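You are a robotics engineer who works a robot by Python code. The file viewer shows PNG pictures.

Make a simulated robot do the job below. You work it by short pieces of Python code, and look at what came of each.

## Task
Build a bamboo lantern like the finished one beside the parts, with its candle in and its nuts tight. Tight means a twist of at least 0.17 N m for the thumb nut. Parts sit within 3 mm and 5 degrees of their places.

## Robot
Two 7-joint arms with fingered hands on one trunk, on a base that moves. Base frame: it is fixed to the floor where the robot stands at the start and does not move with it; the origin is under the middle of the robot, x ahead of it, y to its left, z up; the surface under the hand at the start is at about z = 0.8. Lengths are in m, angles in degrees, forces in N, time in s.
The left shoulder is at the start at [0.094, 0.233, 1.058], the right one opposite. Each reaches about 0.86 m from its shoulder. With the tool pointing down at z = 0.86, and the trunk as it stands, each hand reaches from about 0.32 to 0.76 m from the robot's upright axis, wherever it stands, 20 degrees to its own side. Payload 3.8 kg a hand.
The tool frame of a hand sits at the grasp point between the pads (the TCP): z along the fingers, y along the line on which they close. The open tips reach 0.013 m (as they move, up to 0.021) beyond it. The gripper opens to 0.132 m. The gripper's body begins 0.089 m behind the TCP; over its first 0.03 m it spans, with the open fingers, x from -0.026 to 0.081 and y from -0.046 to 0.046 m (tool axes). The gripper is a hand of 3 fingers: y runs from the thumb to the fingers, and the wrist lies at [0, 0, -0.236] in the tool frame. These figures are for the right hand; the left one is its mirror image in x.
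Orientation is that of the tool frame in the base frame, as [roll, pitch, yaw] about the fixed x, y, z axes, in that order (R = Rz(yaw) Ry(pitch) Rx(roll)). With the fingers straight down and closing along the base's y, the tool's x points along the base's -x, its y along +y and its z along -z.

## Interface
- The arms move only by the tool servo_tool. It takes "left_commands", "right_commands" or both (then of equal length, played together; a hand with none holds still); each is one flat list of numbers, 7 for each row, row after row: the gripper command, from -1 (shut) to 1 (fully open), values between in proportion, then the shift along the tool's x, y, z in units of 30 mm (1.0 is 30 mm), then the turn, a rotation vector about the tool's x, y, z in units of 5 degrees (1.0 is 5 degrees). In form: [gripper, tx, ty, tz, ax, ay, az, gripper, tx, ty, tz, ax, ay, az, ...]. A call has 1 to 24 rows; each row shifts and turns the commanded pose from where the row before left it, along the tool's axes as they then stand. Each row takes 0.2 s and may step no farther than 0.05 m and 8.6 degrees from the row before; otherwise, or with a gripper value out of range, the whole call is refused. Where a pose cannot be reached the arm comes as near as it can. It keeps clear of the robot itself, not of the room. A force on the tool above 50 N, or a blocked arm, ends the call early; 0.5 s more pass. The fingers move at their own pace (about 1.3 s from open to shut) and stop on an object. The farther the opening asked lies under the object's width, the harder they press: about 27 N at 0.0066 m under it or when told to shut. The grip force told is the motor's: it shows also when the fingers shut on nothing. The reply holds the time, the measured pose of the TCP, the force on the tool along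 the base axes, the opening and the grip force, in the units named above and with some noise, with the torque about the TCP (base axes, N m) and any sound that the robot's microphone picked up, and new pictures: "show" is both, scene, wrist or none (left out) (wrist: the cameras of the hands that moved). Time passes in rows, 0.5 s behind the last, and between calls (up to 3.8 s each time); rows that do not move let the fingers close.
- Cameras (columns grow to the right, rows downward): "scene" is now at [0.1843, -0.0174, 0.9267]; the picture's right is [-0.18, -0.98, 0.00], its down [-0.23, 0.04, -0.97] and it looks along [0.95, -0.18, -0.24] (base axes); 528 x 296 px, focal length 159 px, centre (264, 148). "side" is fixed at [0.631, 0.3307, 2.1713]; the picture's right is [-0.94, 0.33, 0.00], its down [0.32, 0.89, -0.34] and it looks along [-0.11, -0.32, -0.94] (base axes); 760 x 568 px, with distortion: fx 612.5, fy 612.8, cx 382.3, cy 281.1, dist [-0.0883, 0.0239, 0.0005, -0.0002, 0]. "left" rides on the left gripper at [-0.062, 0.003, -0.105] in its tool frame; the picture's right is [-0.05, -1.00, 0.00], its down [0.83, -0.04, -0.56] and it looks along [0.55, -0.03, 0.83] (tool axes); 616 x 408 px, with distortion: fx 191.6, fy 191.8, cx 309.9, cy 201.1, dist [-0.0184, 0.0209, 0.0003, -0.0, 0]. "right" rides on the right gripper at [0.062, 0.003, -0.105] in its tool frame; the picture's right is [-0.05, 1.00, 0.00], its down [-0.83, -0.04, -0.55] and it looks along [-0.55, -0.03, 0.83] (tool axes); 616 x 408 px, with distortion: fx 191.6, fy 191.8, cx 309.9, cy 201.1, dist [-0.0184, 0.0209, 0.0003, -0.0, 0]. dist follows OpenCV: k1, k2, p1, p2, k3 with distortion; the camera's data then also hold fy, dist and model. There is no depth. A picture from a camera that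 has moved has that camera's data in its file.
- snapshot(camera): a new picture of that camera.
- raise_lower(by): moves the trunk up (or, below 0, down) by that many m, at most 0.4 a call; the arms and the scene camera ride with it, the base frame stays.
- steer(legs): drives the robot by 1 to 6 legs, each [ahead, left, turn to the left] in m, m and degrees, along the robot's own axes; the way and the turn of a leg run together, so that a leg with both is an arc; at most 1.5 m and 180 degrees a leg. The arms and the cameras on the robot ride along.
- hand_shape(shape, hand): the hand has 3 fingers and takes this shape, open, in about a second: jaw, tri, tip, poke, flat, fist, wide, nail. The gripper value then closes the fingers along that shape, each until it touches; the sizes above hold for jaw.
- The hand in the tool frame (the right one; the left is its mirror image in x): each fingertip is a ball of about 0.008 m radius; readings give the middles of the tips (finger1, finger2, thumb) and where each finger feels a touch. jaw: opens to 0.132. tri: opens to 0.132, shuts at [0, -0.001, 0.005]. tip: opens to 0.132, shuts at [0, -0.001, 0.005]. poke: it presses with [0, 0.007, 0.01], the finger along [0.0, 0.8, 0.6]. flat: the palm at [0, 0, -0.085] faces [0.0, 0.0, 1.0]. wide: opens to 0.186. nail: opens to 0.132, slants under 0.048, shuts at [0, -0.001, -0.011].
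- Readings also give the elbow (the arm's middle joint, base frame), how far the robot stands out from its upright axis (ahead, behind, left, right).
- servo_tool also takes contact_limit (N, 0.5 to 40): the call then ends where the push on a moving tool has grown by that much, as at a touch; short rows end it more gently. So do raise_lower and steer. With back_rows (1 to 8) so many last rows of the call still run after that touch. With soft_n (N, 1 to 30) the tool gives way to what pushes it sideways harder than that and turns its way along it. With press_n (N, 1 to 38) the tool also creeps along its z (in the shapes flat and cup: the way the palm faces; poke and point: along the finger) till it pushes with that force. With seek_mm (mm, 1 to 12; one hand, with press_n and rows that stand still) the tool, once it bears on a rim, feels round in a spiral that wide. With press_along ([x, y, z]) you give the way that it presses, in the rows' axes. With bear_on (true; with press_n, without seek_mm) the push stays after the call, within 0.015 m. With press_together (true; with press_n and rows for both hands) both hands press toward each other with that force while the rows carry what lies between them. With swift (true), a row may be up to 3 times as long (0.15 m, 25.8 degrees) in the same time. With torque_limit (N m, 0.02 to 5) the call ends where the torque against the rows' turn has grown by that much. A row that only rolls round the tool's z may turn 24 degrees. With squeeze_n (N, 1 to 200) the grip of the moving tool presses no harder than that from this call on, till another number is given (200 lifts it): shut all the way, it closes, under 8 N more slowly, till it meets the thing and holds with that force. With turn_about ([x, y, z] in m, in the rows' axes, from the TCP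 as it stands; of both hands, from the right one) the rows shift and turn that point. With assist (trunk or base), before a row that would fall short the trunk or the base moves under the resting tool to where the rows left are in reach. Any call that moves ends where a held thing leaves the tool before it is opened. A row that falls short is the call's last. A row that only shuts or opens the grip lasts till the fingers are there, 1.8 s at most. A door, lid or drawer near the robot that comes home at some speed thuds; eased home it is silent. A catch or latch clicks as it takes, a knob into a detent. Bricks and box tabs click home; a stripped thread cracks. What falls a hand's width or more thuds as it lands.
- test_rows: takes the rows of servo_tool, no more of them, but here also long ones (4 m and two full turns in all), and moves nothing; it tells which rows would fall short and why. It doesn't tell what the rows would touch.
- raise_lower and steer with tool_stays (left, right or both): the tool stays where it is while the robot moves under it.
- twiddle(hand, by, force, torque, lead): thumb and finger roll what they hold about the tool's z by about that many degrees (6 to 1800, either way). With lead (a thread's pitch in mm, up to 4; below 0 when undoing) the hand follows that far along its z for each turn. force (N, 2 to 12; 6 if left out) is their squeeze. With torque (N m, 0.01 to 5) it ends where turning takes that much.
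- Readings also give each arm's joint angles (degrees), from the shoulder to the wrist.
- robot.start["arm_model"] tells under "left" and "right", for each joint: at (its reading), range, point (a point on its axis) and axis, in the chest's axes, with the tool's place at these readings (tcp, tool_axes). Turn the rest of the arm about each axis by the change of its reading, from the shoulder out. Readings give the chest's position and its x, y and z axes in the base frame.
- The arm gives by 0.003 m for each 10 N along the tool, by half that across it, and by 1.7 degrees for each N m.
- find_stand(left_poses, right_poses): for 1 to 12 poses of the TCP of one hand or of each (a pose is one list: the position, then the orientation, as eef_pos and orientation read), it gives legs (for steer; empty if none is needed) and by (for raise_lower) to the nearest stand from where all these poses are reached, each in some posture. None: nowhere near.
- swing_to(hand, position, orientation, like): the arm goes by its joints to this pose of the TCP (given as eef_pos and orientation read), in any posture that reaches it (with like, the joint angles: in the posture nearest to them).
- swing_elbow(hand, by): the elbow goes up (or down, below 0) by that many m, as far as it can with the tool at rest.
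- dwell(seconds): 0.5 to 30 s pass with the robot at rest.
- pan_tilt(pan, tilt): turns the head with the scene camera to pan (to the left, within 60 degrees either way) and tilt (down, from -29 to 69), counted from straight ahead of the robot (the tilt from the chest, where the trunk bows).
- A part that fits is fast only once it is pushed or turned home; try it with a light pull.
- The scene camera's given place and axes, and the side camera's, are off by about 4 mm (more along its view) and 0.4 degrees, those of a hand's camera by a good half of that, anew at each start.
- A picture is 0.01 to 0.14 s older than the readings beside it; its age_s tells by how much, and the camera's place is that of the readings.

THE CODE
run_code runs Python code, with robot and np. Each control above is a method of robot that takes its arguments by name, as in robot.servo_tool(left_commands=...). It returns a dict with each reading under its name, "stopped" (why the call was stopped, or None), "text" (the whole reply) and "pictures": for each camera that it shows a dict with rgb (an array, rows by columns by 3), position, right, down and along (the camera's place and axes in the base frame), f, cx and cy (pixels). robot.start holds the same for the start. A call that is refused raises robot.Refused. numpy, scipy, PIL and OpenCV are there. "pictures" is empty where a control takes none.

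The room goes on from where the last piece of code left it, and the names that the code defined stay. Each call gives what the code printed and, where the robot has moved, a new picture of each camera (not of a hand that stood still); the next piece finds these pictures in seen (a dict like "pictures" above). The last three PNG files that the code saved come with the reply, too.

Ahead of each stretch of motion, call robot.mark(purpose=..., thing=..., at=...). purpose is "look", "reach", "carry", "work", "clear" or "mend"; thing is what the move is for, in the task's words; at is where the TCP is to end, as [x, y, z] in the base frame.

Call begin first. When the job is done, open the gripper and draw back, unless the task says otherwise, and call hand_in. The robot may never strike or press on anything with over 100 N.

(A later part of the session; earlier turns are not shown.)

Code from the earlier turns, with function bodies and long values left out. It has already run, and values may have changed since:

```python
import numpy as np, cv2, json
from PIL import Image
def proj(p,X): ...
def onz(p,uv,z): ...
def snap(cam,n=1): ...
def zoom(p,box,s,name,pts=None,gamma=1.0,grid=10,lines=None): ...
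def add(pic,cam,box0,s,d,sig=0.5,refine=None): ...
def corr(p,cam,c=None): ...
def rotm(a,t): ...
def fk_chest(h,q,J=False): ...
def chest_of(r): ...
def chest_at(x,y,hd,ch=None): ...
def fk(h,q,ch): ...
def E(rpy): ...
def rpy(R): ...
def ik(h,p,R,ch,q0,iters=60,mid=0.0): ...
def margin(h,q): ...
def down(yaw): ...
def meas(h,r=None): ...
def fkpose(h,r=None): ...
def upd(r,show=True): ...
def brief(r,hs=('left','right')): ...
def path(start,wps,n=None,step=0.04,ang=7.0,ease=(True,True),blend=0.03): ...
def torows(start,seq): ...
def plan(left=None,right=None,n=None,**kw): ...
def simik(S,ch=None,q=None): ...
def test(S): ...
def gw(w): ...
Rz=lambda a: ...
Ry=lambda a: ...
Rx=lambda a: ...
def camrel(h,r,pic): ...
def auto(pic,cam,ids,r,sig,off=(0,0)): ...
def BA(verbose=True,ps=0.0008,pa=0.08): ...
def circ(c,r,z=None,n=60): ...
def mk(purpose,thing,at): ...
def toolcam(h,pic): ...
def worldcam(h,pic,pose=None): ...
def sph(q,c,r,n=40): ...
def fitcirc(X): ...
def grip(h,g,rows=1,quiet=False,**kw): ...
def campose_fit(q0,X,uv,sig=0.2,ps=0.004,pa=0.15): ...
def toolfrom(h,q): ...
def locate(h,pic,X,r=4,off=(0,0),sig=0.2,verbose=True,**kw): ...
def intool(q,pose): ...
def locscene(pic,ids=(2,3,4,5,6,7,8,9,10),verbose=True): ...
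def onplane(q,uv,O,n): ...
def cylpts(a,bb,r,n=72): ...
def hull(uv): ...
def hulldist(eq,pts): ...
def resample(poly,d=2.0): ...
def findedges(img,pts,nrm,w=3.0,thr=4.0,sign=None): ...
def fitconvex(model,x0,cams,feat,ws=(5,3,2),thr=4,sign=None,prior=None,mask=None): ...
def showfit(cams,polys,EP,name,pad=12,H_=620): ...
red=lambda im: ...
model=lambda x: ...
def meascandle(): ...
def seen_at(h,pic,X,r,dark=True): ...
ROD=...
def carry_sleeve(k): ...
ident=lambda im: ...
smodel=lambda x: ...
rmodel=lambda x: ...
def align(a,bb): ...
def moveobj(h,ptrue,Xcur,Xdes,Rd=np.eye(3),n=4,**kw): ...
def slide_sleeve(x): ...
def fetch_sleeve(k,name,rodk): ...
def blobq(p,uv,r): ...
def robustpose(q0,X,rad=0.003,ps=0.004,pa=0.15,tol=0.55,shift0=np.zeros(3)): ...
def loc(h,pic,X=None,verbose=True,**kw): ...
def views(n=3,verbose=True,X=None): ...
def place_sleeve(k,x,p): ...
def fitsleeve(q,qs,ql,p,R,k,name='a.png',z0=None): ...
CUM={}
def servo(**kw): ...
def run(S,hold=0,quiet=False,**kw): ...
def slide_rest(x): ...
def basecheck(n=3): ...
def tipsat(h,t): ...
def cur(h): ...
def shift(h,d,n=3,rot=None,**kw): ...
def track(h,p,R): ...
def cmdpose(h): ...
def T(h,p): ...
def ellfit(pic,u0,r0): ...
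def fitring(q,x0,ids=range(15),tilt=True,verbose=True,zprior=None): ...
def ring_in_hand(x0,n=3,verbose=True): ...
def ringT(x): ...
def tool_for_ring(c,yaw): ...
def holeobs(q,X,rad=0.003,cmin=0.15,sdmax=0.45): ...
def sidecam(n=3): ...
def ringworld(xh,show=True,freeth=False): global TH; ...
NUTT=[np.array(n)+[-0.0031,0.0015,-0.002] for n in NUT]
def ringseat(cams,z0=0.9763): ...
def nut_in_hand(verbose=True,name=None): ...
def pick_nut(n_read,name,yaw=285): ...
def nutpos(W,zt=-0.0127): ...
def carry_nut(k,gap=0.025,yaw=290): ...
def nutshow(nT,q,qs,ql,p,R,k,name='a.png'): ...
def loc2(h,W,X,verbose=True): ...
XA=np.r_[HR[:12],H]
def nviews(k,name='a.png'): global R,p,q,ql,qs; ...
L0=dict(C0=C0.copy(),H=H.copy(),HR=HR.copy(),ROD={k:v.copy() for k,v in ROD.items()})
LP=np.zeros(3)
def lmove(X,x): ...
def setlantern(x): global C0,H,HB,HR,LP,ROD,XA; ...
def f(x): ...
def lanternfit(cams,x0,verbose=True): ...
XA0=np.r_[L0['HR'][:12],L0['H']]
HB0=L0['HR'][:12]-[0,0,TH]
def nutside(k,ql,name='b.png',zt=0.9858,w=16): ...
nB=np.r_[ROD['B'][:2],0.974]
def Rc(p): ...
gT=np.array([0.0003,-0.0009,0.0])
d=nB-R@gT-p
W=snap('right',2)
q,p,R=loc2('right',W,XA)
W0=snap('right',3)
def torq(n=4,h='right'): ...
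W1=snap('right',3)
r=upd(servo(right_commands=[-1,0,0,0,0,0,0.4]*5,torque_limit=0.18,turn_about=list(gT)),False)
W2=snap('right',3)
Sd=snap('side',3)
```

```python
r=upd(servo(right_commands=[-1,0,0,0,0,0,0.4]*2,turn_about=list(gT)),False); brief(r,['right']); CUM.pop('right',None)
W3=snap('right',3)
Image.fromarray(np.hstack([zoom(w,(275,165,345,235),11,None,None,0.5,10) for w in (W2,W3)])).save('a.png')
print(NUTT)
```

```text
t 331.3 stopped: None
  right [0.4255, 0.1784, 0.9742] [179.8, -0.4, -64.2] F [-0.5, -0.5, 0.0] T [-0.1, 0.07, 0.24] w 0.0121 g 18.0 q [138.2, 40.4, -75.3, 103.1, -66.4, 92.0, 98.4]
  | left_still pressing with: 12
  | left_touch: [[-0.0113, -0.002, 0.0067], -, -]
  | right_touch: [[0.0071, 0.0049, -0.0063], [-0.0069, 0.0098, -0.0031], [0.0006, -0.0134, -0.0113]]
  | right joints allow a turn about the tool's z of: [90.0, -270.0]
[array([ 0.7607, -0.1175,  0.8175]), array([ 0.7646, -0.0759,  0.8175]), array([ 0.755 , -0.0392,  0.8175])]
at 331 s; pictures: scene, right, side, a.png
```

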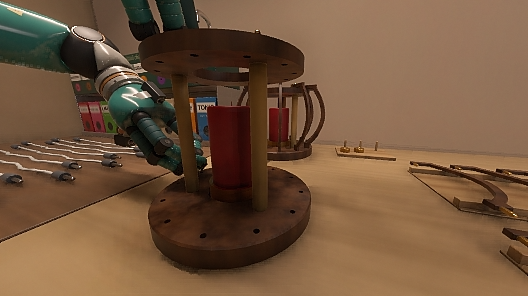

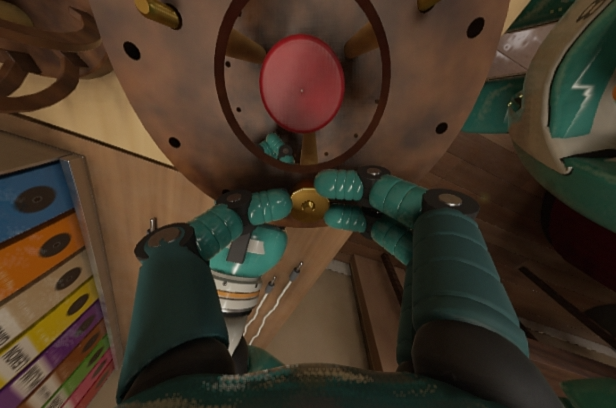

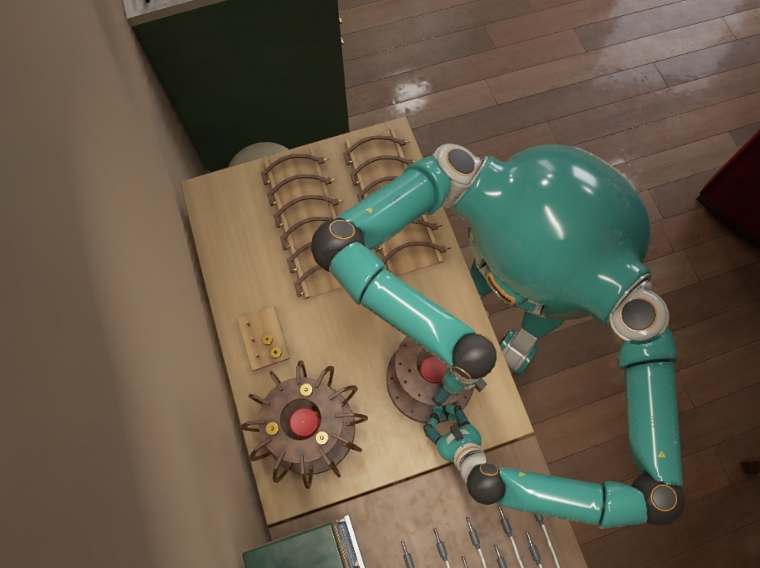

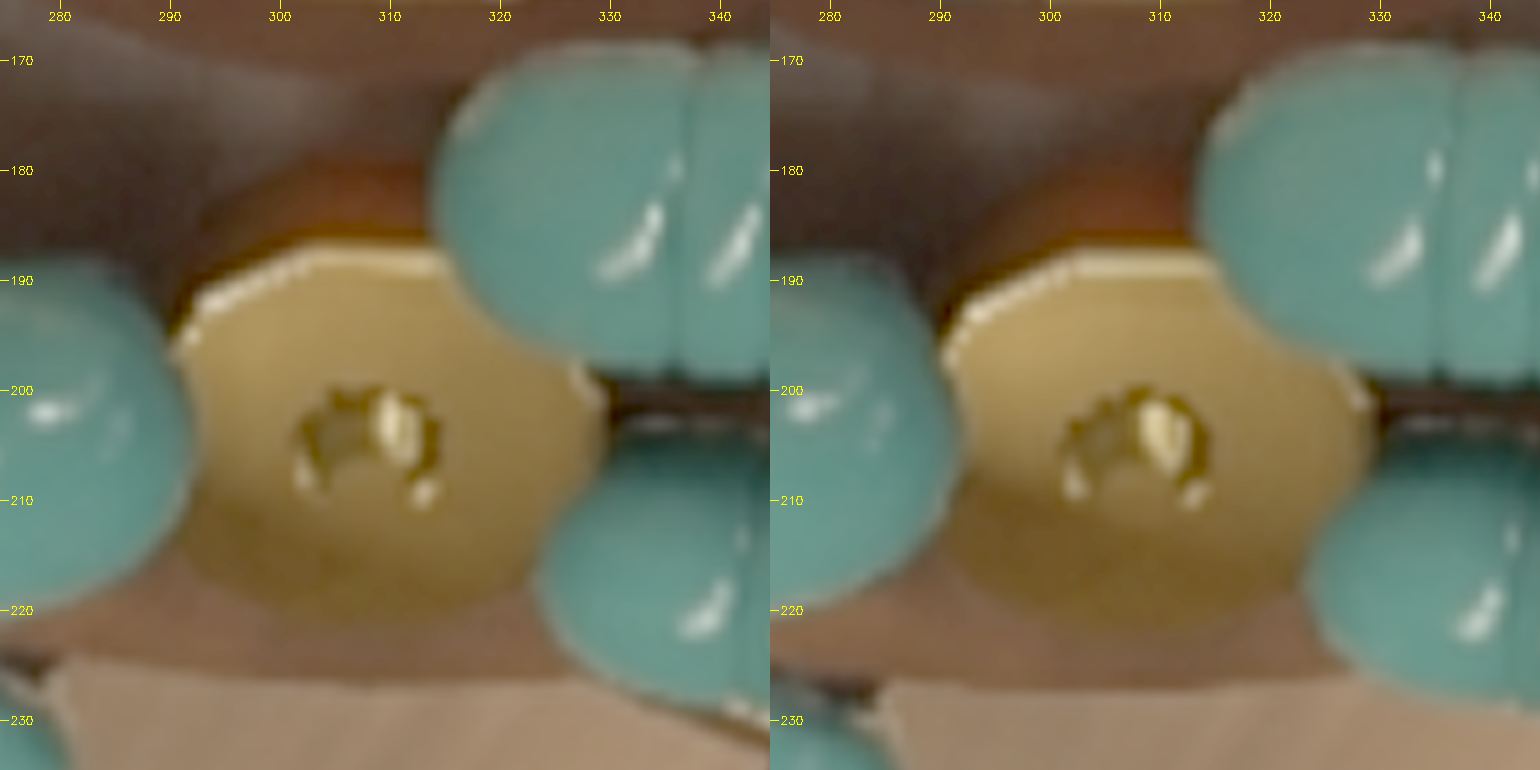

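```python
mk('clear','first thumb nut',[0.4255,0.178,1.01])
r=grip('right',gw(0.030),1,quiet=True)
pc,Rcm,_=cur('right'); n2=np.array([0.769,-0.073,0.845])
mk('reach','second thumb nut',[0.769,-0.073,0.8085])
S=plan(right=[(pc+[0,0,0.045],None,gw(0.036)),([0.59,0.02,1.03],down(288)),(n2+[-0.015,0.005,0.07],down(285)),(n2,down(285))],step=0.036,blend=0.04); t=test(S)
assert 'every row is in reach' in t['text']
r=run(S,hold=1)
W=snap('right',3); qq=worldcam('right',W); u0=proj(qq,[0.769,-0.073,0.8168])[0]; print(u0)
zoom(W,(u0[0]-70,u0[1]-50,u0[0]+70,u0[1]+50),8,'a.png',[u0],0.7,10)
```

```text
test: every row is in reach
right fingertips at the last pose, as now bent (base frame): [[0.75, -0.091, 0.856], [0.743, -0.067, 0.855], [0.792, -0.067, 0.856]]
t 336.8 stopped: None
  right [0.7716, -0.0725, 0.8453] [-179.9, 0.0, -74.8] F [-0.3, -0.3, -0.3] T [-0.01, 0.01, -0.02] w 0.0346 g 0.1 q [110.7, 81.0, -80.6, 86.9, -80.4, 85.0, 45.7]
  | left_still pressing with: 12
  | left_touch: [[-0.0111, -0.0022, 0.0072], -, -]
  | right joints allow a turn about the tool's z of: [120.0, -210.0]
[315.5366 170.5039]
at 337 s; pictures: scene, right, side, a.png
```

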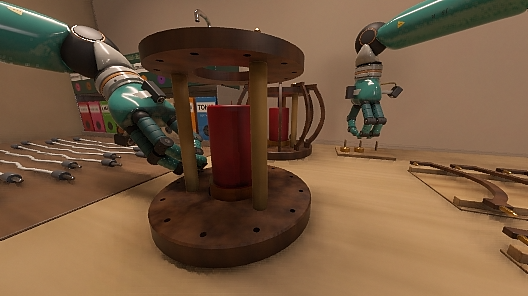

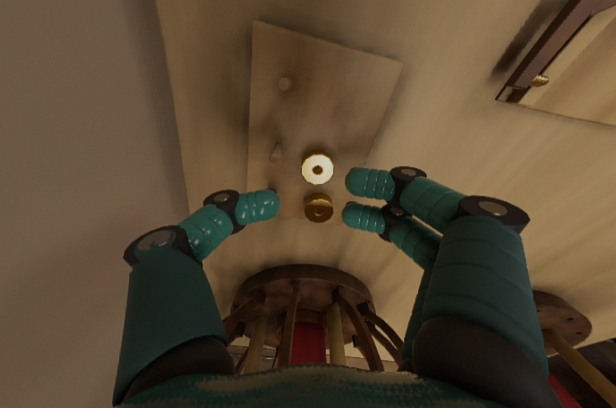

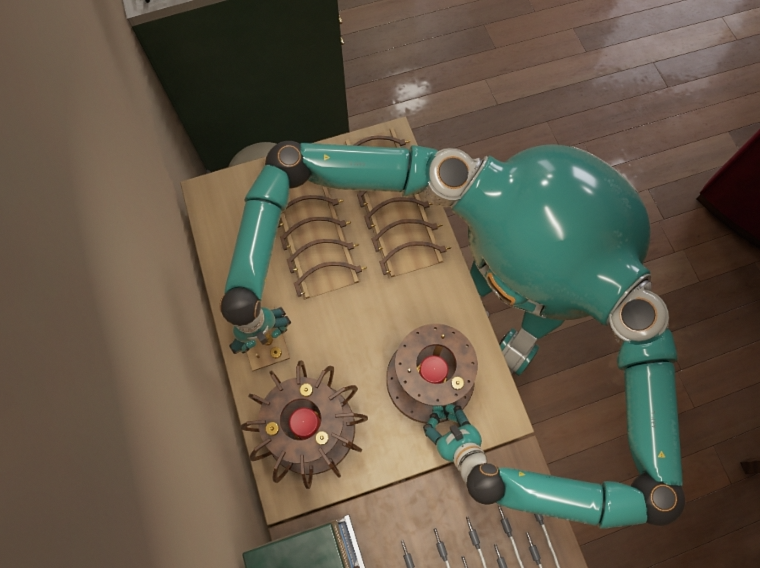

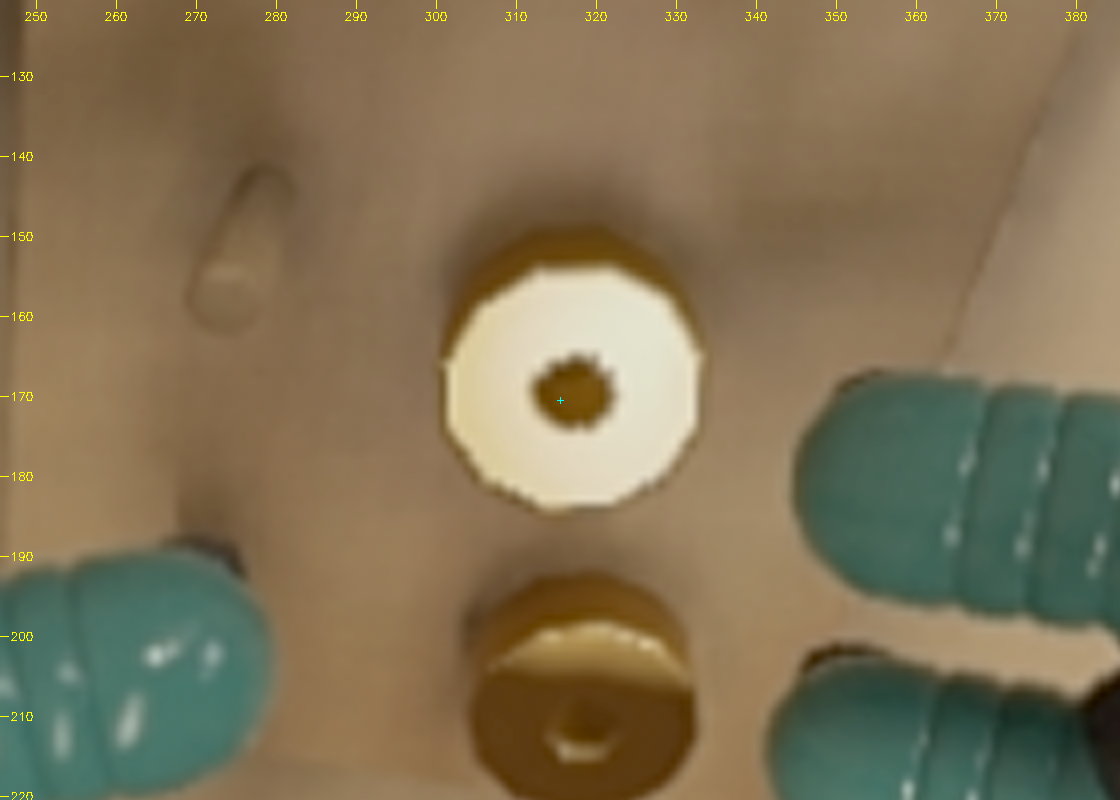

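```python
n_read=onz(qq,[317.2,169.6],0.8168)[0]; print(n_read, onz(qq,[318,211.5],0.8168)[0], onz(qq,[274,157.5],0.8318)[0])
r=pick_nut(n_read,'second thumb nut')
mk('carry','second thumb nut',T('right',np.r_[ROD['A'][:2],0.978]))
r=shift('right',[0,0,0.032],4)
W=snap('right',3); print(nutpos(W,-0.0135)); zoom(W,(260,150,360,250),8,'a.png',None,0.6,10)
Sd=snap('side',3); x=lanternfit([(corr(Sd,'side'),XA0)],[-16.8,16.5,-5.6]); Sc=snap('scene',2);  x2=lanternfit([(corr(Sc,'scene'),np.r_[L0['H'][2:11],HB0[1:7]])],x); setlantern(x)
```

```text
[ 0.768  -0.074   0.8168] [ 0.7583 -0.0364  0.8168] [ 0.7987 -0.0828  0.8318]
t 339.9 stopped: None
  right [0.7702, -0.0736, 0.806] [-179.9, 0.0, -74.8] F [-0.5, -0.5, -0.2] T [0.0, 0.01, 0.01] w 0.0346 g 0.1 q [106.6, 80.2, -81.3, 87.9, -82.2, 80.3, 46.4]
  | left_mean force: [-3.48, -0.21, 11.29]
  | left_still pressing with: 12
  | left_touch: [[-0.0115, -0.0017, 0.0071], -, -]
  | right_mean force: [0.2, 0.23, -0.17]
  | right_touch: [-, [-0.012, 0.0208, -0.002], -]
  | right joints allow a turn about the tool's z of: [120.0, -210.0]
t 341.8 stopped: None
  right [0.7689, -0.0722, 0.8044] [180.0, 0.0, -74.8] F [-0.5, -0.3, 3.7] T [-0.03, 0.06, 0.01] w 0.0152 g 7.7 q [106.4, 80.1, -81.3, 87.7, -82.2, 80.2, 46.3]
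  | left_mean force: [-3.05, 0.04, 11.12]
  | left_still pressing with: 12
  | left_touch: [[-0.0111, -0.0023, 0.0067], -, -]
  | right_mean force: [-0.79, 0.08, 3.33]
  | right_touch: [[0.0087, 0.0114, -0.0078], [-0.0073, 0.0073, -0.0053], [0.0011, -0.0119, -0.0114]]
  | right joints allow a turn about the tool's z of: [120.0, -210.0]
[[0.0125, 0.0167, -0.0111], [-0.0123, 0.0129, -0.0115], [0.0, -0.0192, -0.0124]]
t 343.0 stopped: None
  right [0.7693, -0.0737, 0.8349] [-179.9, 0.0, -74.8] F [0.5, -0.3, -0.3] T [0.0, 0.0, -0.01] w 0.0149 g 8.5 q [108.9, 81.2, -79.8, 88.0, -81.2, 84.0, 46.2]
  | left_still pressing with: 12
  | left_touch: [[-0.0111, -0.0011, 0.0077], -, -]
  | right_touch: [[0.0082, 0.0097, -0.0108], [-0.0072, 0.0069, -0.0063], [0.0012, -0.0123, -0.0113]]
  | right joints allow a turn about the tool's z of: [120.0, -210.0]
(array([-0.0017, -0.001 , -0.0135]), array([310.7702, 204.4211]))
lantern [-16.75  16.36  -5.7 ] [16] med res 0.12
lantern [-15.78  16.65  -5.48] [12] med res 0.13
at 343 s; pictures: scene, right, side, a.png
```

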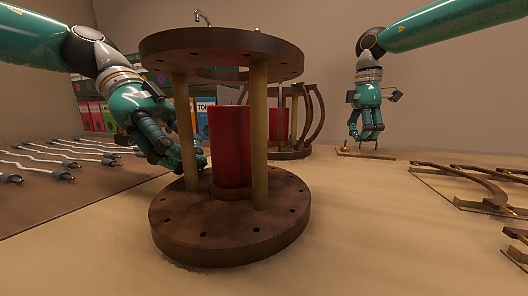

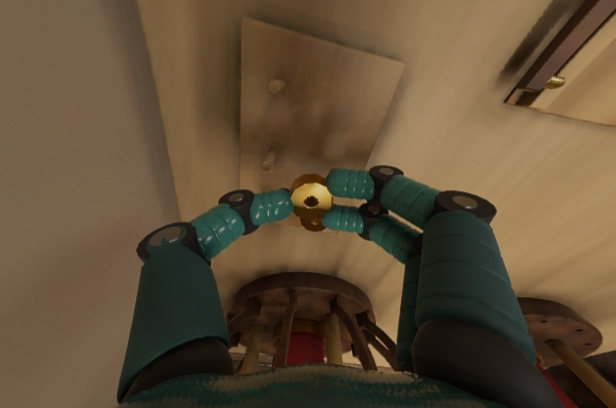

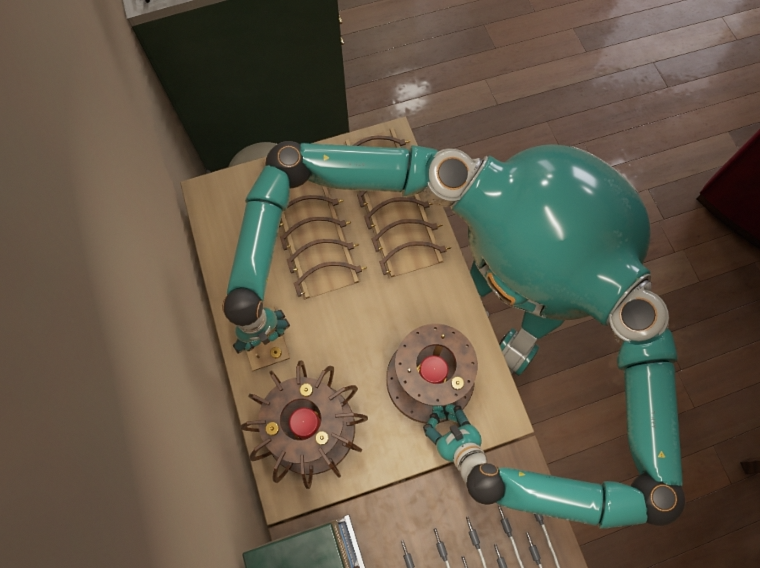

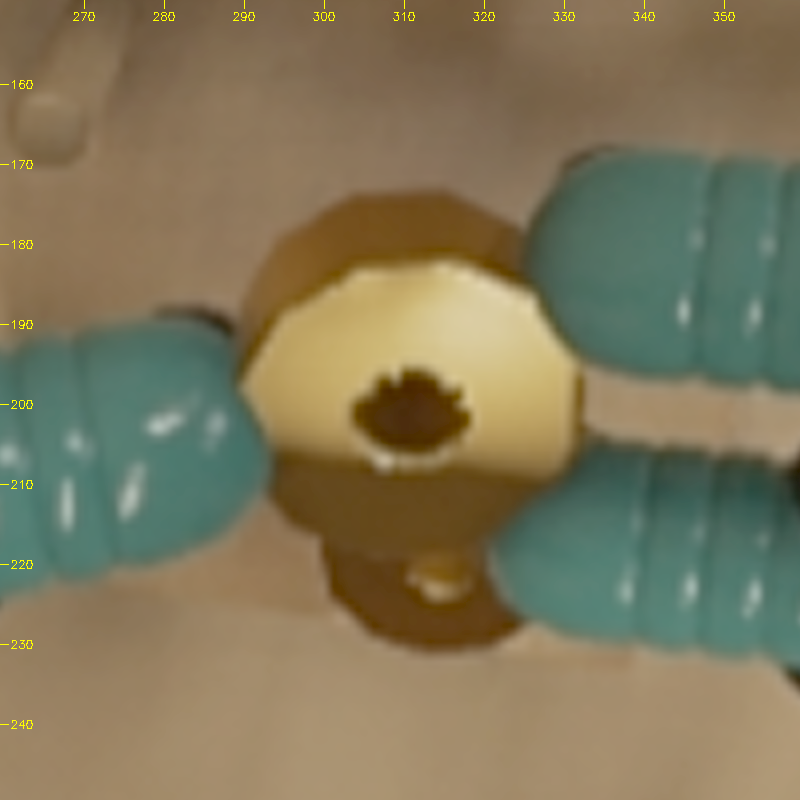

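```python
NH=0.010; nT=np.array([0.0012,-0.001,-0.0148])
Rg=down(155); end=ROD['A']+[0,0,NH+0.012]-Rg@nT; pc,Rcm,_=cur('right')
S=plan(right=[(pc+[-0.025,0.005,0.075],None),(T('right',[0.60,0.015,1.035]),down(35)),(T('right',end+[0,0,0.022]),Rg),(T('right',end),Rg)],step=0.028,ang=13,blend=0.04); print(len(S['right'])); t=test(S)
qs_=simik if 0 else None
```

```text
24
  test: every row is in reach
right fingertips at the last pose, as now bent (base frame): [[0.503, 0.148, 1.008], [0.523, 0.135, 1.008], [0.499, 0.111, 1.009]]
at 343 s; pictures: scene, side
```

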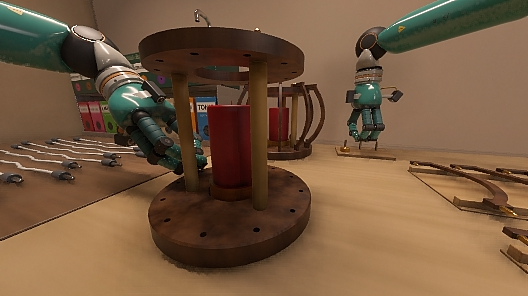

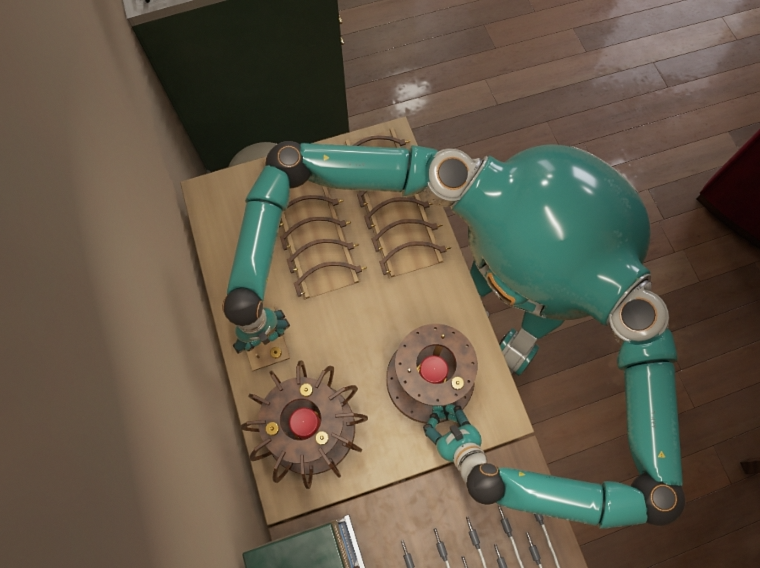

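```python
r=run(S,swift=True)
W=snap('right',3); q,p,R=loc2('right',W,XA); track('right',p,R)
print('nut bottom - rod tip',((p+R@(nT+[0,0,NH])-ROD['A'])*1e3).round(2))
top=p+R@nT
zoom(q,(270,150,350,230),10,'a.png',proj(q,[top,ROD['A'],ROD['A']-[0,0,0.0135]]),0.6,10)
zoom(q,(100,0,520,230),3,'b.png',proj(q,np.r_[XA,[ROD[k] for k in 'ABC']]),0.6,20)
```

```text
t 348.2 stopped: None
  right [0.5085, 0.1281, 0.9964] [179.9, 0.3, 154.9] F [-0.1, 0.4, -0.1] T [-0.02, 0.03, 0.01] w 0.0142 g 7.9 q [130.9, 52.3, -67.6, 103.6, -69.1, 100.9, -131.0]
  | left_still pressing with: 12
  | left_touch: [[-0.0111, -0.0036, 0.007], -, -]
  | right_touch: [[0.008, 0.0111, -0.0083], [-0.0072, 0.0065, -0.0051], [0.0023, -0.0121, -0.0108]]
  | right joints allow a turn about the tool's z of: [320.0, -40.0]
  right true-read [-1.7  1.   0.5] [-0.13  0.27  0.1 ] [ 3  4  5  9 10 19 20 21 22] [0.15 0.05 0.08 0.06 0.2  0.05 0.15 0.32 0.29]
  true-cmd mm [-0.94  0.8   0.63] [-0.16 -0.05  0.  ]
nut bottom - rod tip [ 1.13  2.73 12.43]
at 348 s; pictures: scene, right, side, a.png, b.png
```

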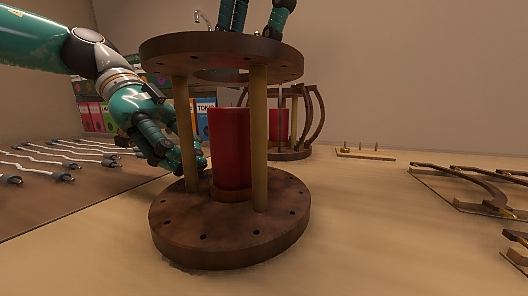

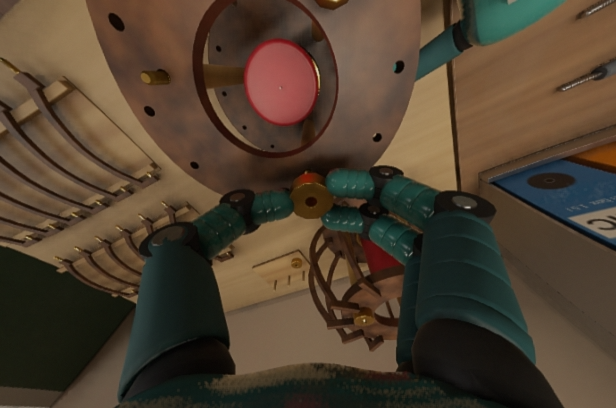

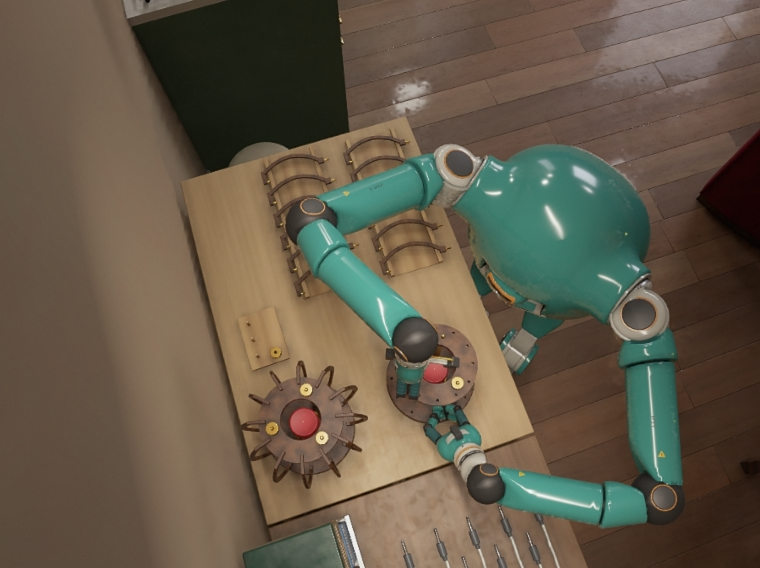

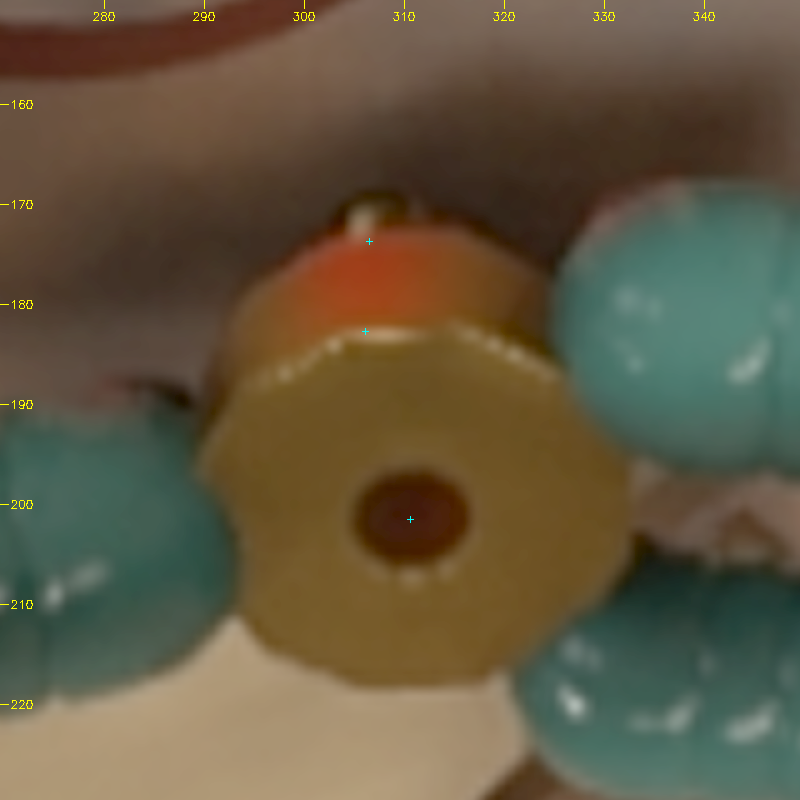

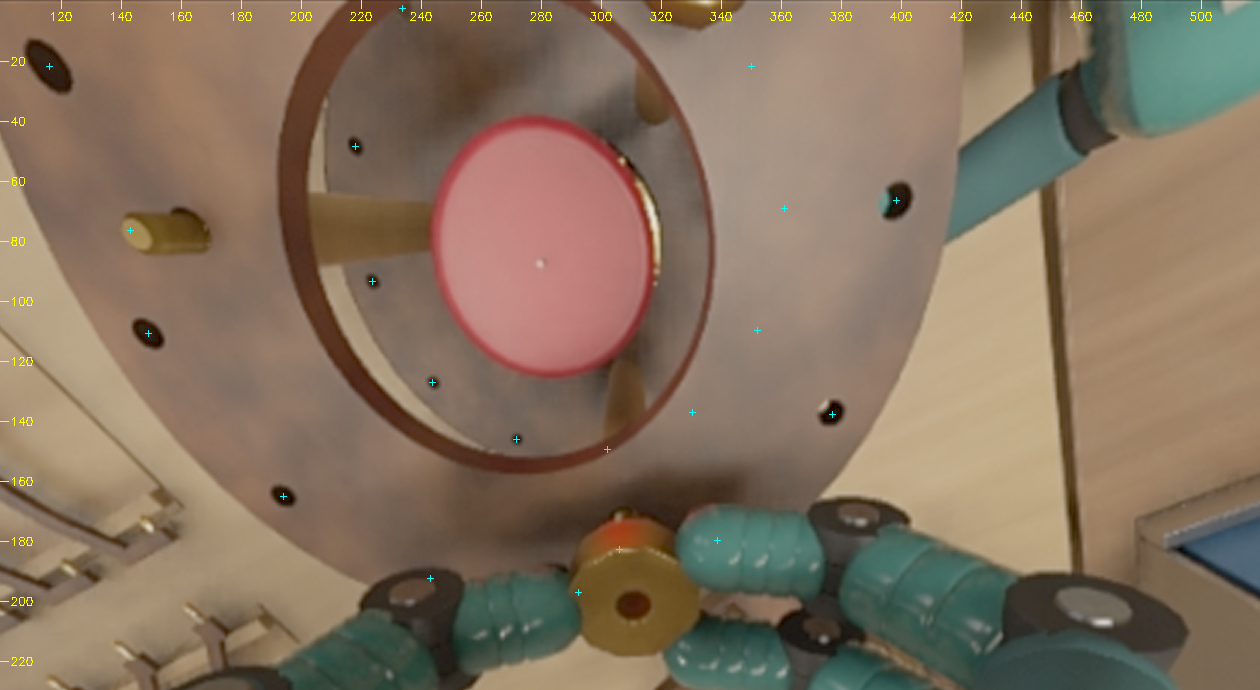

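```python
tipA=ROD['A']+[0.0002,0.0004,0]
def nuterr(tip,n=2):
    global q,p,R
    W=snap('right',n); q,p,R=loc2('right',W,XA); e=p+R@(nT+[0,0,NH])-tip; print('nut bottom - rod tip',(e*1e3).round(2)); return e
e=p+R@(nT+[0,0,NH])-tipA
r=shift('right',np.r_[-0.85*e[:2],0.002-e[2]],3,quiet=True); e=nuterr(tipA)
if np.linalg.norm(e[:2])<0.0015:
    r=shift('right',np.r_[-0.7*e[:2],-0.0005-e[2]],2,quiet=True)
    r=shift('right',[0,0,-0.0075],3,contact_limit=3.5); e=nuterr(tipA)
zoom(q,(270,150,350,230),10,'a.png',proj(q,[p+R@nT,tipA]),0.6,10)
```

```text
right true-read [-1.9  0.9  1.9] [-0.22  0.27  0.09] [ 3  4  5  9 10 19 20 21 22] [0.17 0.03 0.11 0.2  0.23 0.07 0.13 0.2  0.43]
nut bottom - rod tip [-1.26 -0.66  2.5 ]
t 350.9 stopped: None
  right [0.5076, 0.1276, 0.976] [179.8, 0.2, 154.8] F [2.2, 1.7, 0.5] T [-0.01, 0.0, 0.01] w 0.0143 g 7.8 q [128.8, 52.6, -68.1, 106.0, -70.8, 99.1, -130.0]
  | left_still pressing with: 12
  | left_touch: [[-0.0124, -0.0037, 0.0071], -, -]
  | right_touch: [[0.0083, 0.0111, -0.0081], [-0.0072, 0.0088, -0.0053], [0.0004, -0.0125, -0.0105]]
  | right joints allow a turn about the tool's z of: [320.0, -40.0]
  right true-read [-1.8 -0.2  1.3] [-0.24  0.24  0.14] [ 4  5  9 10 19 20 21 22] [0.12 0.15 0.2  0.18 0.04 0.07 0.26 0.33]
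nut bottom - rod tip [-0.08  0.63 -7.19]
at 351 s; pictures: scene, right, side, a.png
```

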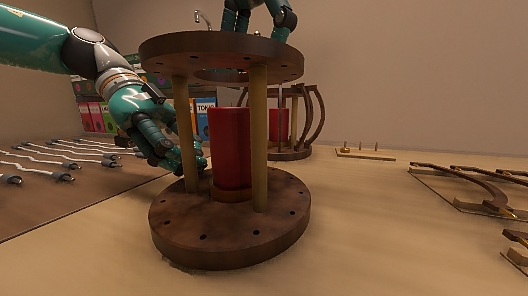

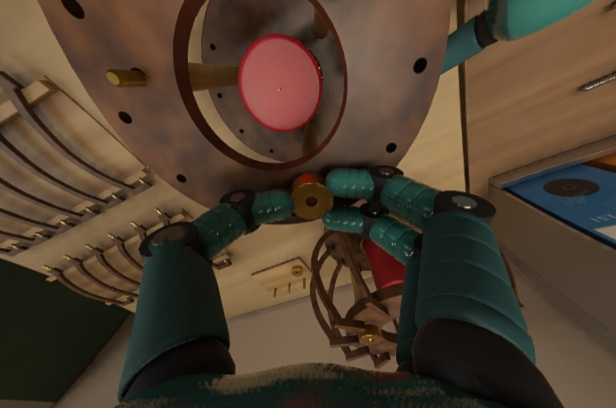

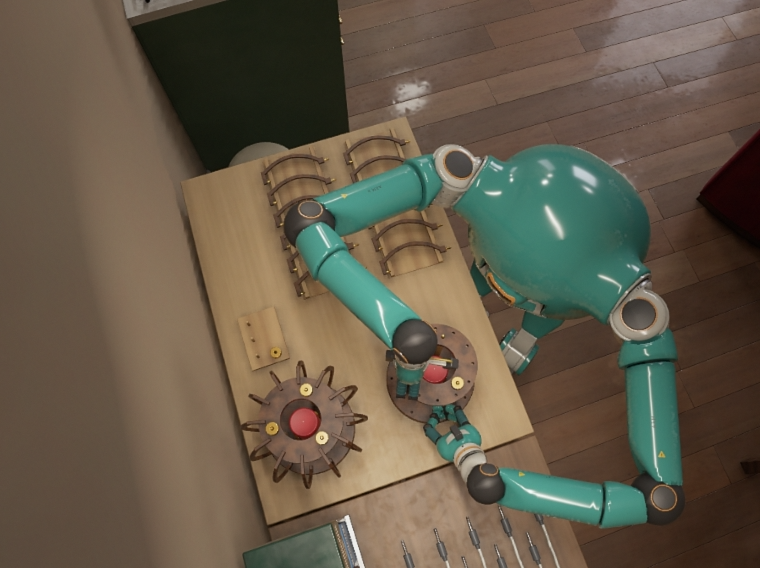

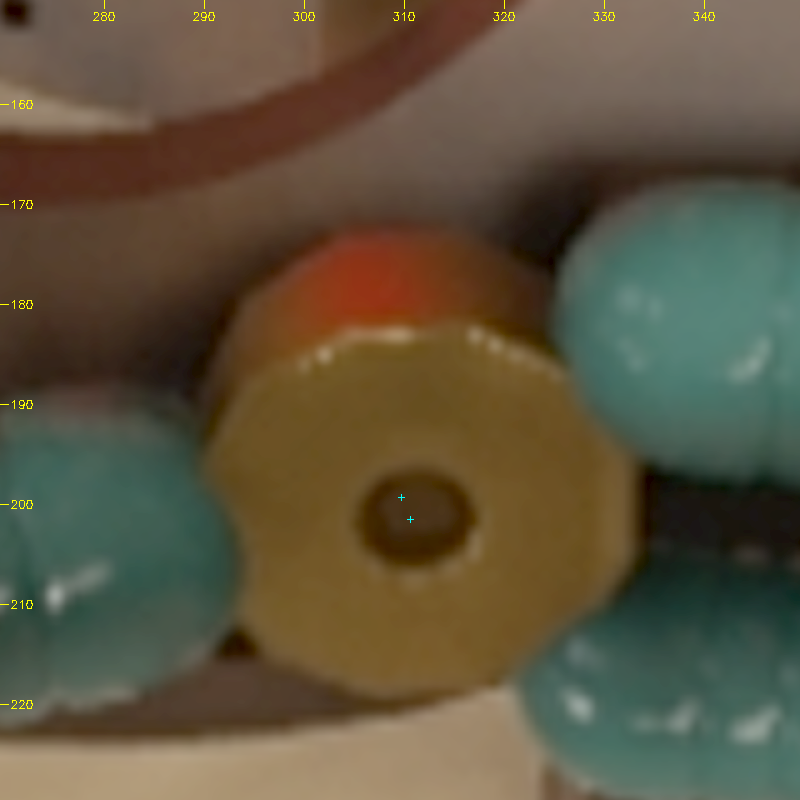

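```python
mk('work','second thumb nut (screw down and tighten)',T('right',np.r_[ROD['A'][:2],0.974]))
r=shift('right',[0.0004,0.0003,-0.001],1,quiet=True)
r=upd(servo(right_commands=[-1,0,0,0,0,0,0]*3,press_n=3),False); brief(r,['right']); e=nuterr(tipA)
pc,Rcm,_=cur('right'); AX=pc+Rcm@[0.0021,0,0]; print(pc,AX)
def roll(h,ang,dz,g,step=20,about=None,**kw):
    """roll about the vertical axis through `about` (commanded frame), ang>0 clockwise from above"""
    p,R,_=cur(h); a=p if about is None else np.r_[about[:2],p[2]]
    n=int(np.ceil(abs(ang)/step))+1; w=np.ones(n); w[0]=0.55; w[-1]=0.45; s=np.cumsum(w)/w.sum()
    S={h:[(a+Rz(-ang*t)@(p-a)+[0,0,dz*t],Rz(-ang*t)@R,g) for t in s]}
    return run(S,swift=True,**kw)
r=roll('right',300,-0.0008,-1,about=AX,torque_limit=0.1)
e=nuterr(tipA); zoom(q,(270,150,350,230),10,'a.png',proj(q,[p+R@nT,tipA]),0.6,10)
Sd=snap('side',2); x=lanternfit([(corr(Sd,'side'),XA0)],LP)
```

```text
t 352.2 stopped: None
  right [0.5083, 0.1274, 0.9745] [179.7, 0.1, 154.8] F [3.1, 0.8, 3.5] T [0.07, -0.01, 0.02] w 0.0141 g 7.9 q [128.6, 52.7, -68.1, 106.2, -71.1, 98.8, -130.0]
  | left_mean force: [-2.63, -1.03, 12.55]
  | left_still pressing with: 12
  | left_touch: [[-0.0122, -0.0029, 0.0066], -, -]
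  | right_mean force: [3.34, 0.01, 1.85]
  | right_touch: [[0.0062, 0.0104, -0.007], [-0.0072, 0.0086, -0.0047], [0.0011, -0.0121, -0.0119]]
  | right joints allow a turn about the tool's z of: [320.0, -40.0]
  right true-read [-1.9  0.1  0.7] [-0.2   0.17  0.17] [ 4  5  9 10 19 20 21 22] [0.12 0.19 0.19 0.18 0.04 0.06 0.18 0.33]
nut bottom - rod tip [ 0.53  0.72 -9.27]
[0.5067 0.127  0.9732] [0.5048 0.1279 0.9732]
t 355.8 stopped: None
  right [0.5061, 0.1298, 0.9723] [179.8, 0.3, -145.0] F [3.2, -0.3, 1.9] T [0.08, 0.04, 0.04] w 0.0152 g 8.6 q [157.0, 53.7, -106.1, 106.1, -53.8, 75.2, 157.7]
  | left_still pressing with: 12
  | left_touch: [[-0.0121, -0.003, 0.007], -, -]
  | right_touch: [[0.0081, 0.0089, -0.0092], [-0.007, 0.0071, -0.0062], [0.0008, -0.0131, -0.0121]]
  | right joints allow a turn about the tool's z of: [20.0, -340.0]
  right true-read [-1.2 -0.1  1.3] [-0.28  0.12  0.47] [ 0  6 11 13 16 17] [0.15 0.07 0.3  0.17 0.14 0.09]
nut bottom - rod tip [  0.13   1.79 -10.87]
lantern [-16.95  16.43  -5.99] [12] med res 0.21
at 356 s; pictures: scene, right, side, a.png
```

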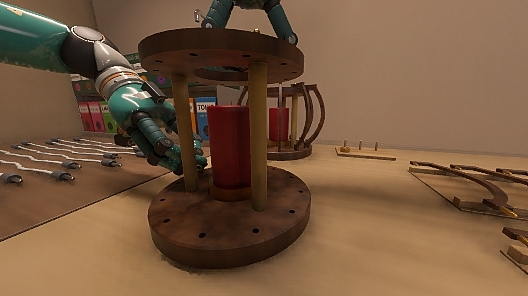

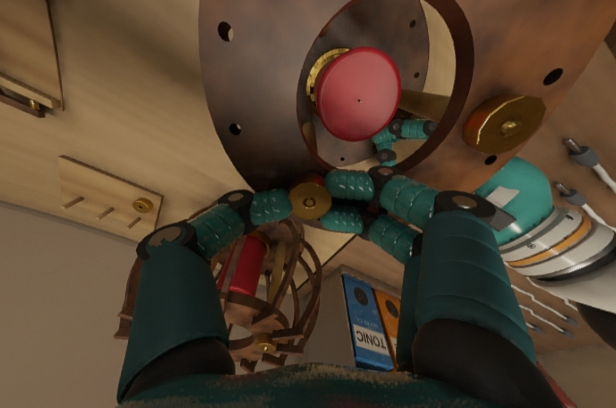

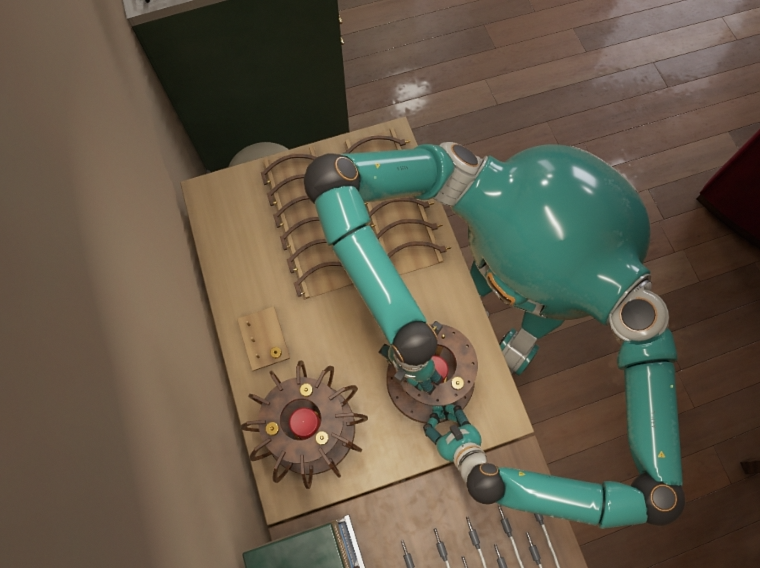

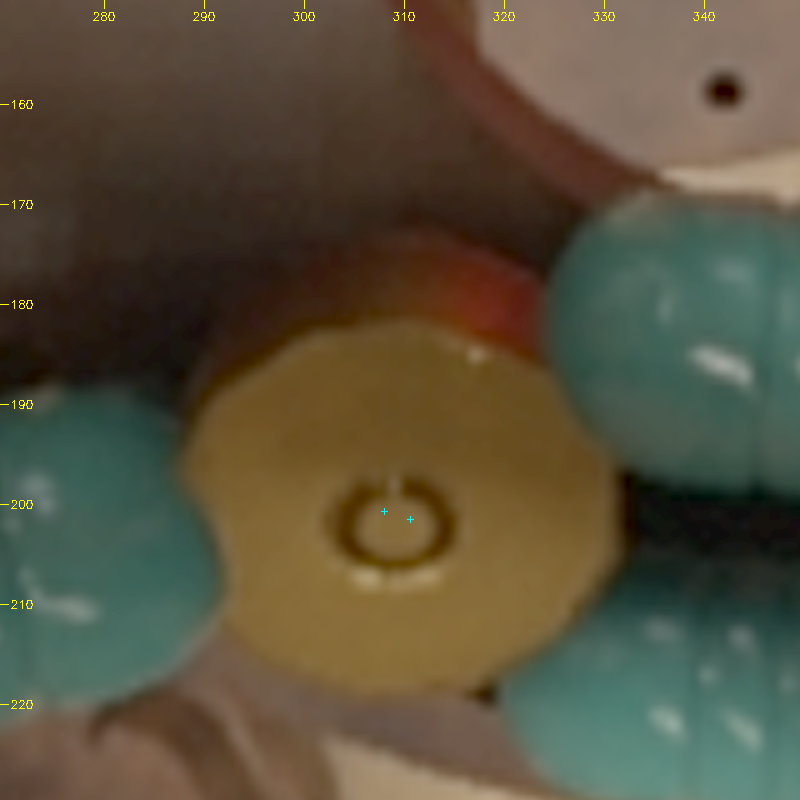

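```python
AX=AX+[0.0007,0,0]
def back(h,AX,ang,ztop,squeeze=8):
    g=gw(0.025); r=grip(h,g,1,quiet=True)
    p,R,_=cur(h); n=int(np.ceil(ang/24))+1; w=np.ones(n); w[0]=0.55; w[-1]=0.45; s=np.cumsum(w)/w.sum(); tgt=np.r_[AX[:2],ztop]
    S={h:[(p+(tgt-p)*min(1,4*t)+[0,0,0.0015*min(1,5*t,5*(1-t))],Rz(ang*t)@R,g) for t in s]}
    r=run(S,swift=True,quiet=True); assert not r['stopped'],r['text']
    f0=r[h+'_ft_force']; r=grip(h,-1,1,quiet=True,squeeze_n=squeeze); print('  open F',f0,'gripped F',r[h+'_ft_force'],'T',r[h+'_torque'],'w',r[h+'_gripper_width'])
    return r
def strokes(k,AX,nmax,first=300,ang=280,z0=0.9742):
    for i in range(nmax):
        r=back('right',AX,first if i==0 else ang,z0)
        assert np.linalg.norm(r['right_ft_force'])<8 and r['right_gripper_width']>0.010
        r=roll('right',ang,-0.0008,-1,about=AX,torque_limit=0.1,quiet=True)
        print(i,r['clock'],r['stopped'],r['right_eef_pos'],r['right_orientation'],'F',r['right_ft_force'],'T',r['right_torque'],'w',r['right_gripper_width'],'j7',r['right_joint angles'][6],'left',r.get('left_still pressing with'))
        x=lanternfit([(corr(snap('side',1),'side'),XA0)],LP)
        if r['stopped'] or np.linalg.norm(r['right_ft_force'])>8 or np.abs(x-LP).max()>2 or r['right_torque'][2]>0.1: break
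    return r
r=strokes('A',AX,2)
e=nuterr(tipA); zoom(q,(270,150,350,230),10,'a.png',proj(q,[p+R@nT,tipA]),0.6,10)
```

```text
open F [-0.6, 1.1, 0.3] gripped F [-0.4, -0.2, -0.7] T [0.04, 0.0, -0.02] w 0.0165
0 364.9 None [0.5047, 0.126, 0.9736] [-180.0, 0.1, -125.1] F [-0.4, -2.3, 2.8] T [0.02, 0.02, 0.02] w 0.0163 j7 139.9 left 12
lantern [-16.51  16.8   -5.99] [12] med res 0.18
  open F [-0.1, 0.7, 0.0] gripped F [0.9, 1.6, 0.0] T [0.01, -0.02, 0.0] w 0.0165
1 373.5 None [0.5052, 0.1261, 0.9731] [179.8, 0.0, -125.2] F [-1.5, -3.6, 1.2] T [0.05, 0.05, 0.04] w 0.0151 j7 140.0 left 12
lantern [-16.27  16.84  -6.04] [12] med res 0.14
  right true-read [-2.5 -0.1  0.2] [-0.12  0.06  0.45] [ 0  1  6  9 16 17] [0.13 0.24 0.03 0.45 0.24 0.21]
nut bottom - rod tip [ -1.52  -1.91 -11.22]
at 373 s; pictures: scene, right, side, a.png
```

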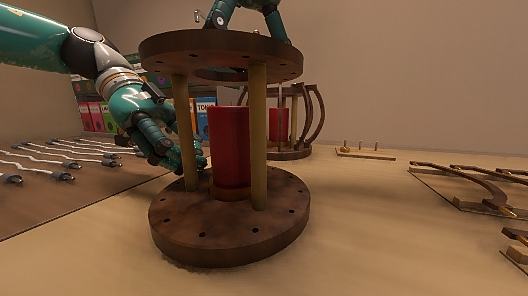

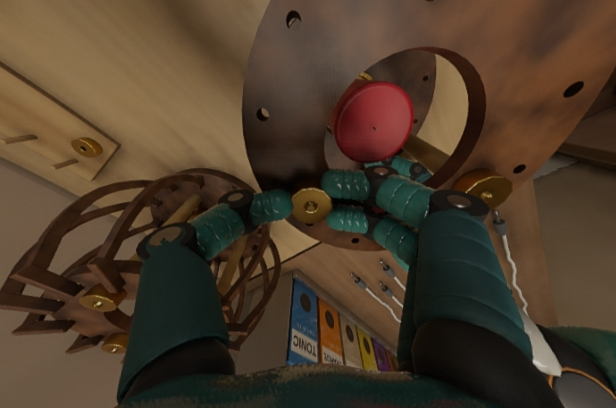

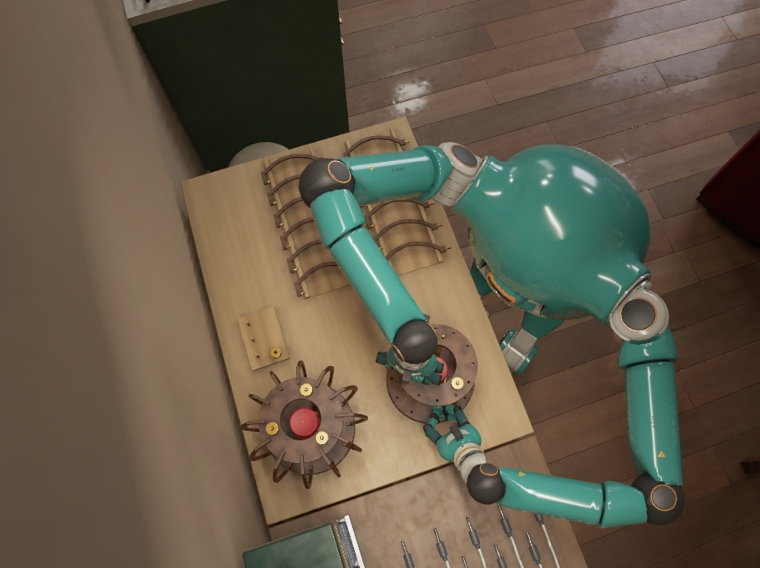

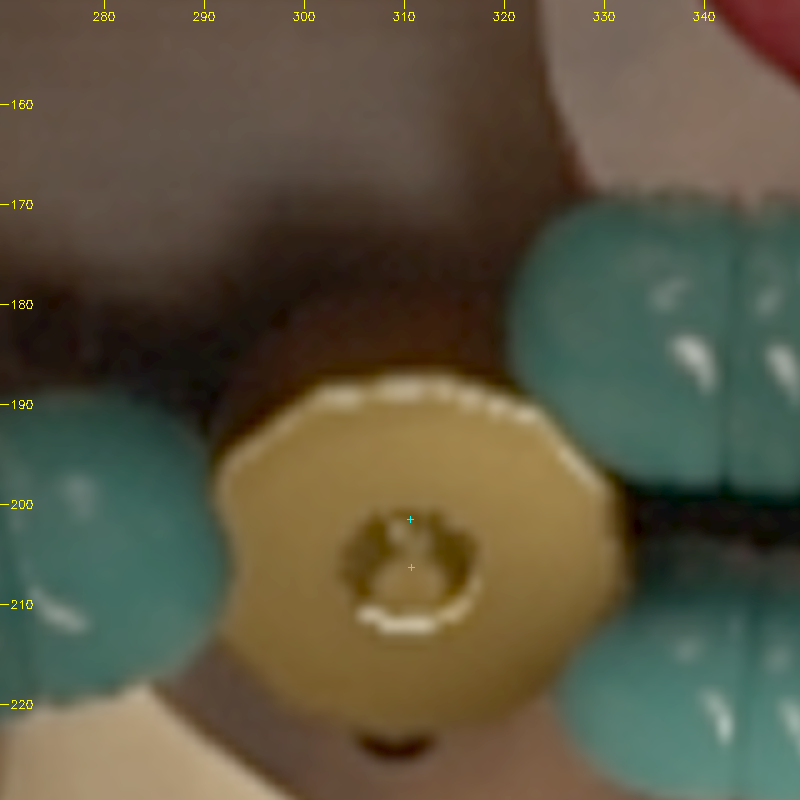

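```python
AX=AX+[-0.0001,-0.0005,0]
r=strokes('A',AX,3,first=280)
e=nuterr(tipA); zoom(q,(270,160,350,240),10,'a.png',proj(q,[tipA]),0.6,10)
```

```text
open F [0.5, 0.4, 0.6] gripped F [0.8, 0.6, -0.5] T [0.02, 0.01, 0.04] w 0.0171
0 382.8 None [0.5078, 0.1278, 0.9707] [180.0, 0.1, -125.3] F [3.8, 1.9, -0.2] T [0.04, 0.06, 0.03] w 0.0163 j7 140.6 left 12
lantern [-16.42  16.87  -6.28] [12] med res 0.14
  open F [-0.2, 0.3, -0.1] gripped F [0.0, 0.6, -0.9] T [-0.01, -0.04, 0.0] w 0.0163
1 392.4 None [0.5056, 0.1272, 0.9712] [-179.9, -0.1, -124.8] F [-0.8, -1.5, 0.0] T [-0.01, 0.04, 0.07] w 0.0137 j7 140.6 left 12
lantern [-16.39  16.8   -6.27] [12] med res 0.15
  open F [1.6, 0.4, -0.8] gripped F [0.1, 1.0, 0.3] T [-0.03, 0.04, -0.02] w 0.0162
2 402.9 stopped in row 12 (right hand): the torque grew by the amount asked; the commanded pose is now the measured one [0.5074, 0.1242, 0.974] [179.8, 0.1, -47.9] F [-0.1, -2.7, 2.3] T [0.0, 0.07, -0.08] w 0.0103 j7 67.4 left 12
lantern [-20.8   17.61  -9.11] [12] med res 0.14
  right true-read [ 2.4  0.6 -0.4] [-0.21  0.23  3.17] [ 1  5  6 12 13 21 22 23] [0.43 0.14 0.29 0.13 0.01 0.03 0.26 0.15]
nut bottom - rod tip [  6.99  -1.71 -10.95]
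at 404 s; pictures: scene, right, side, a.png
```

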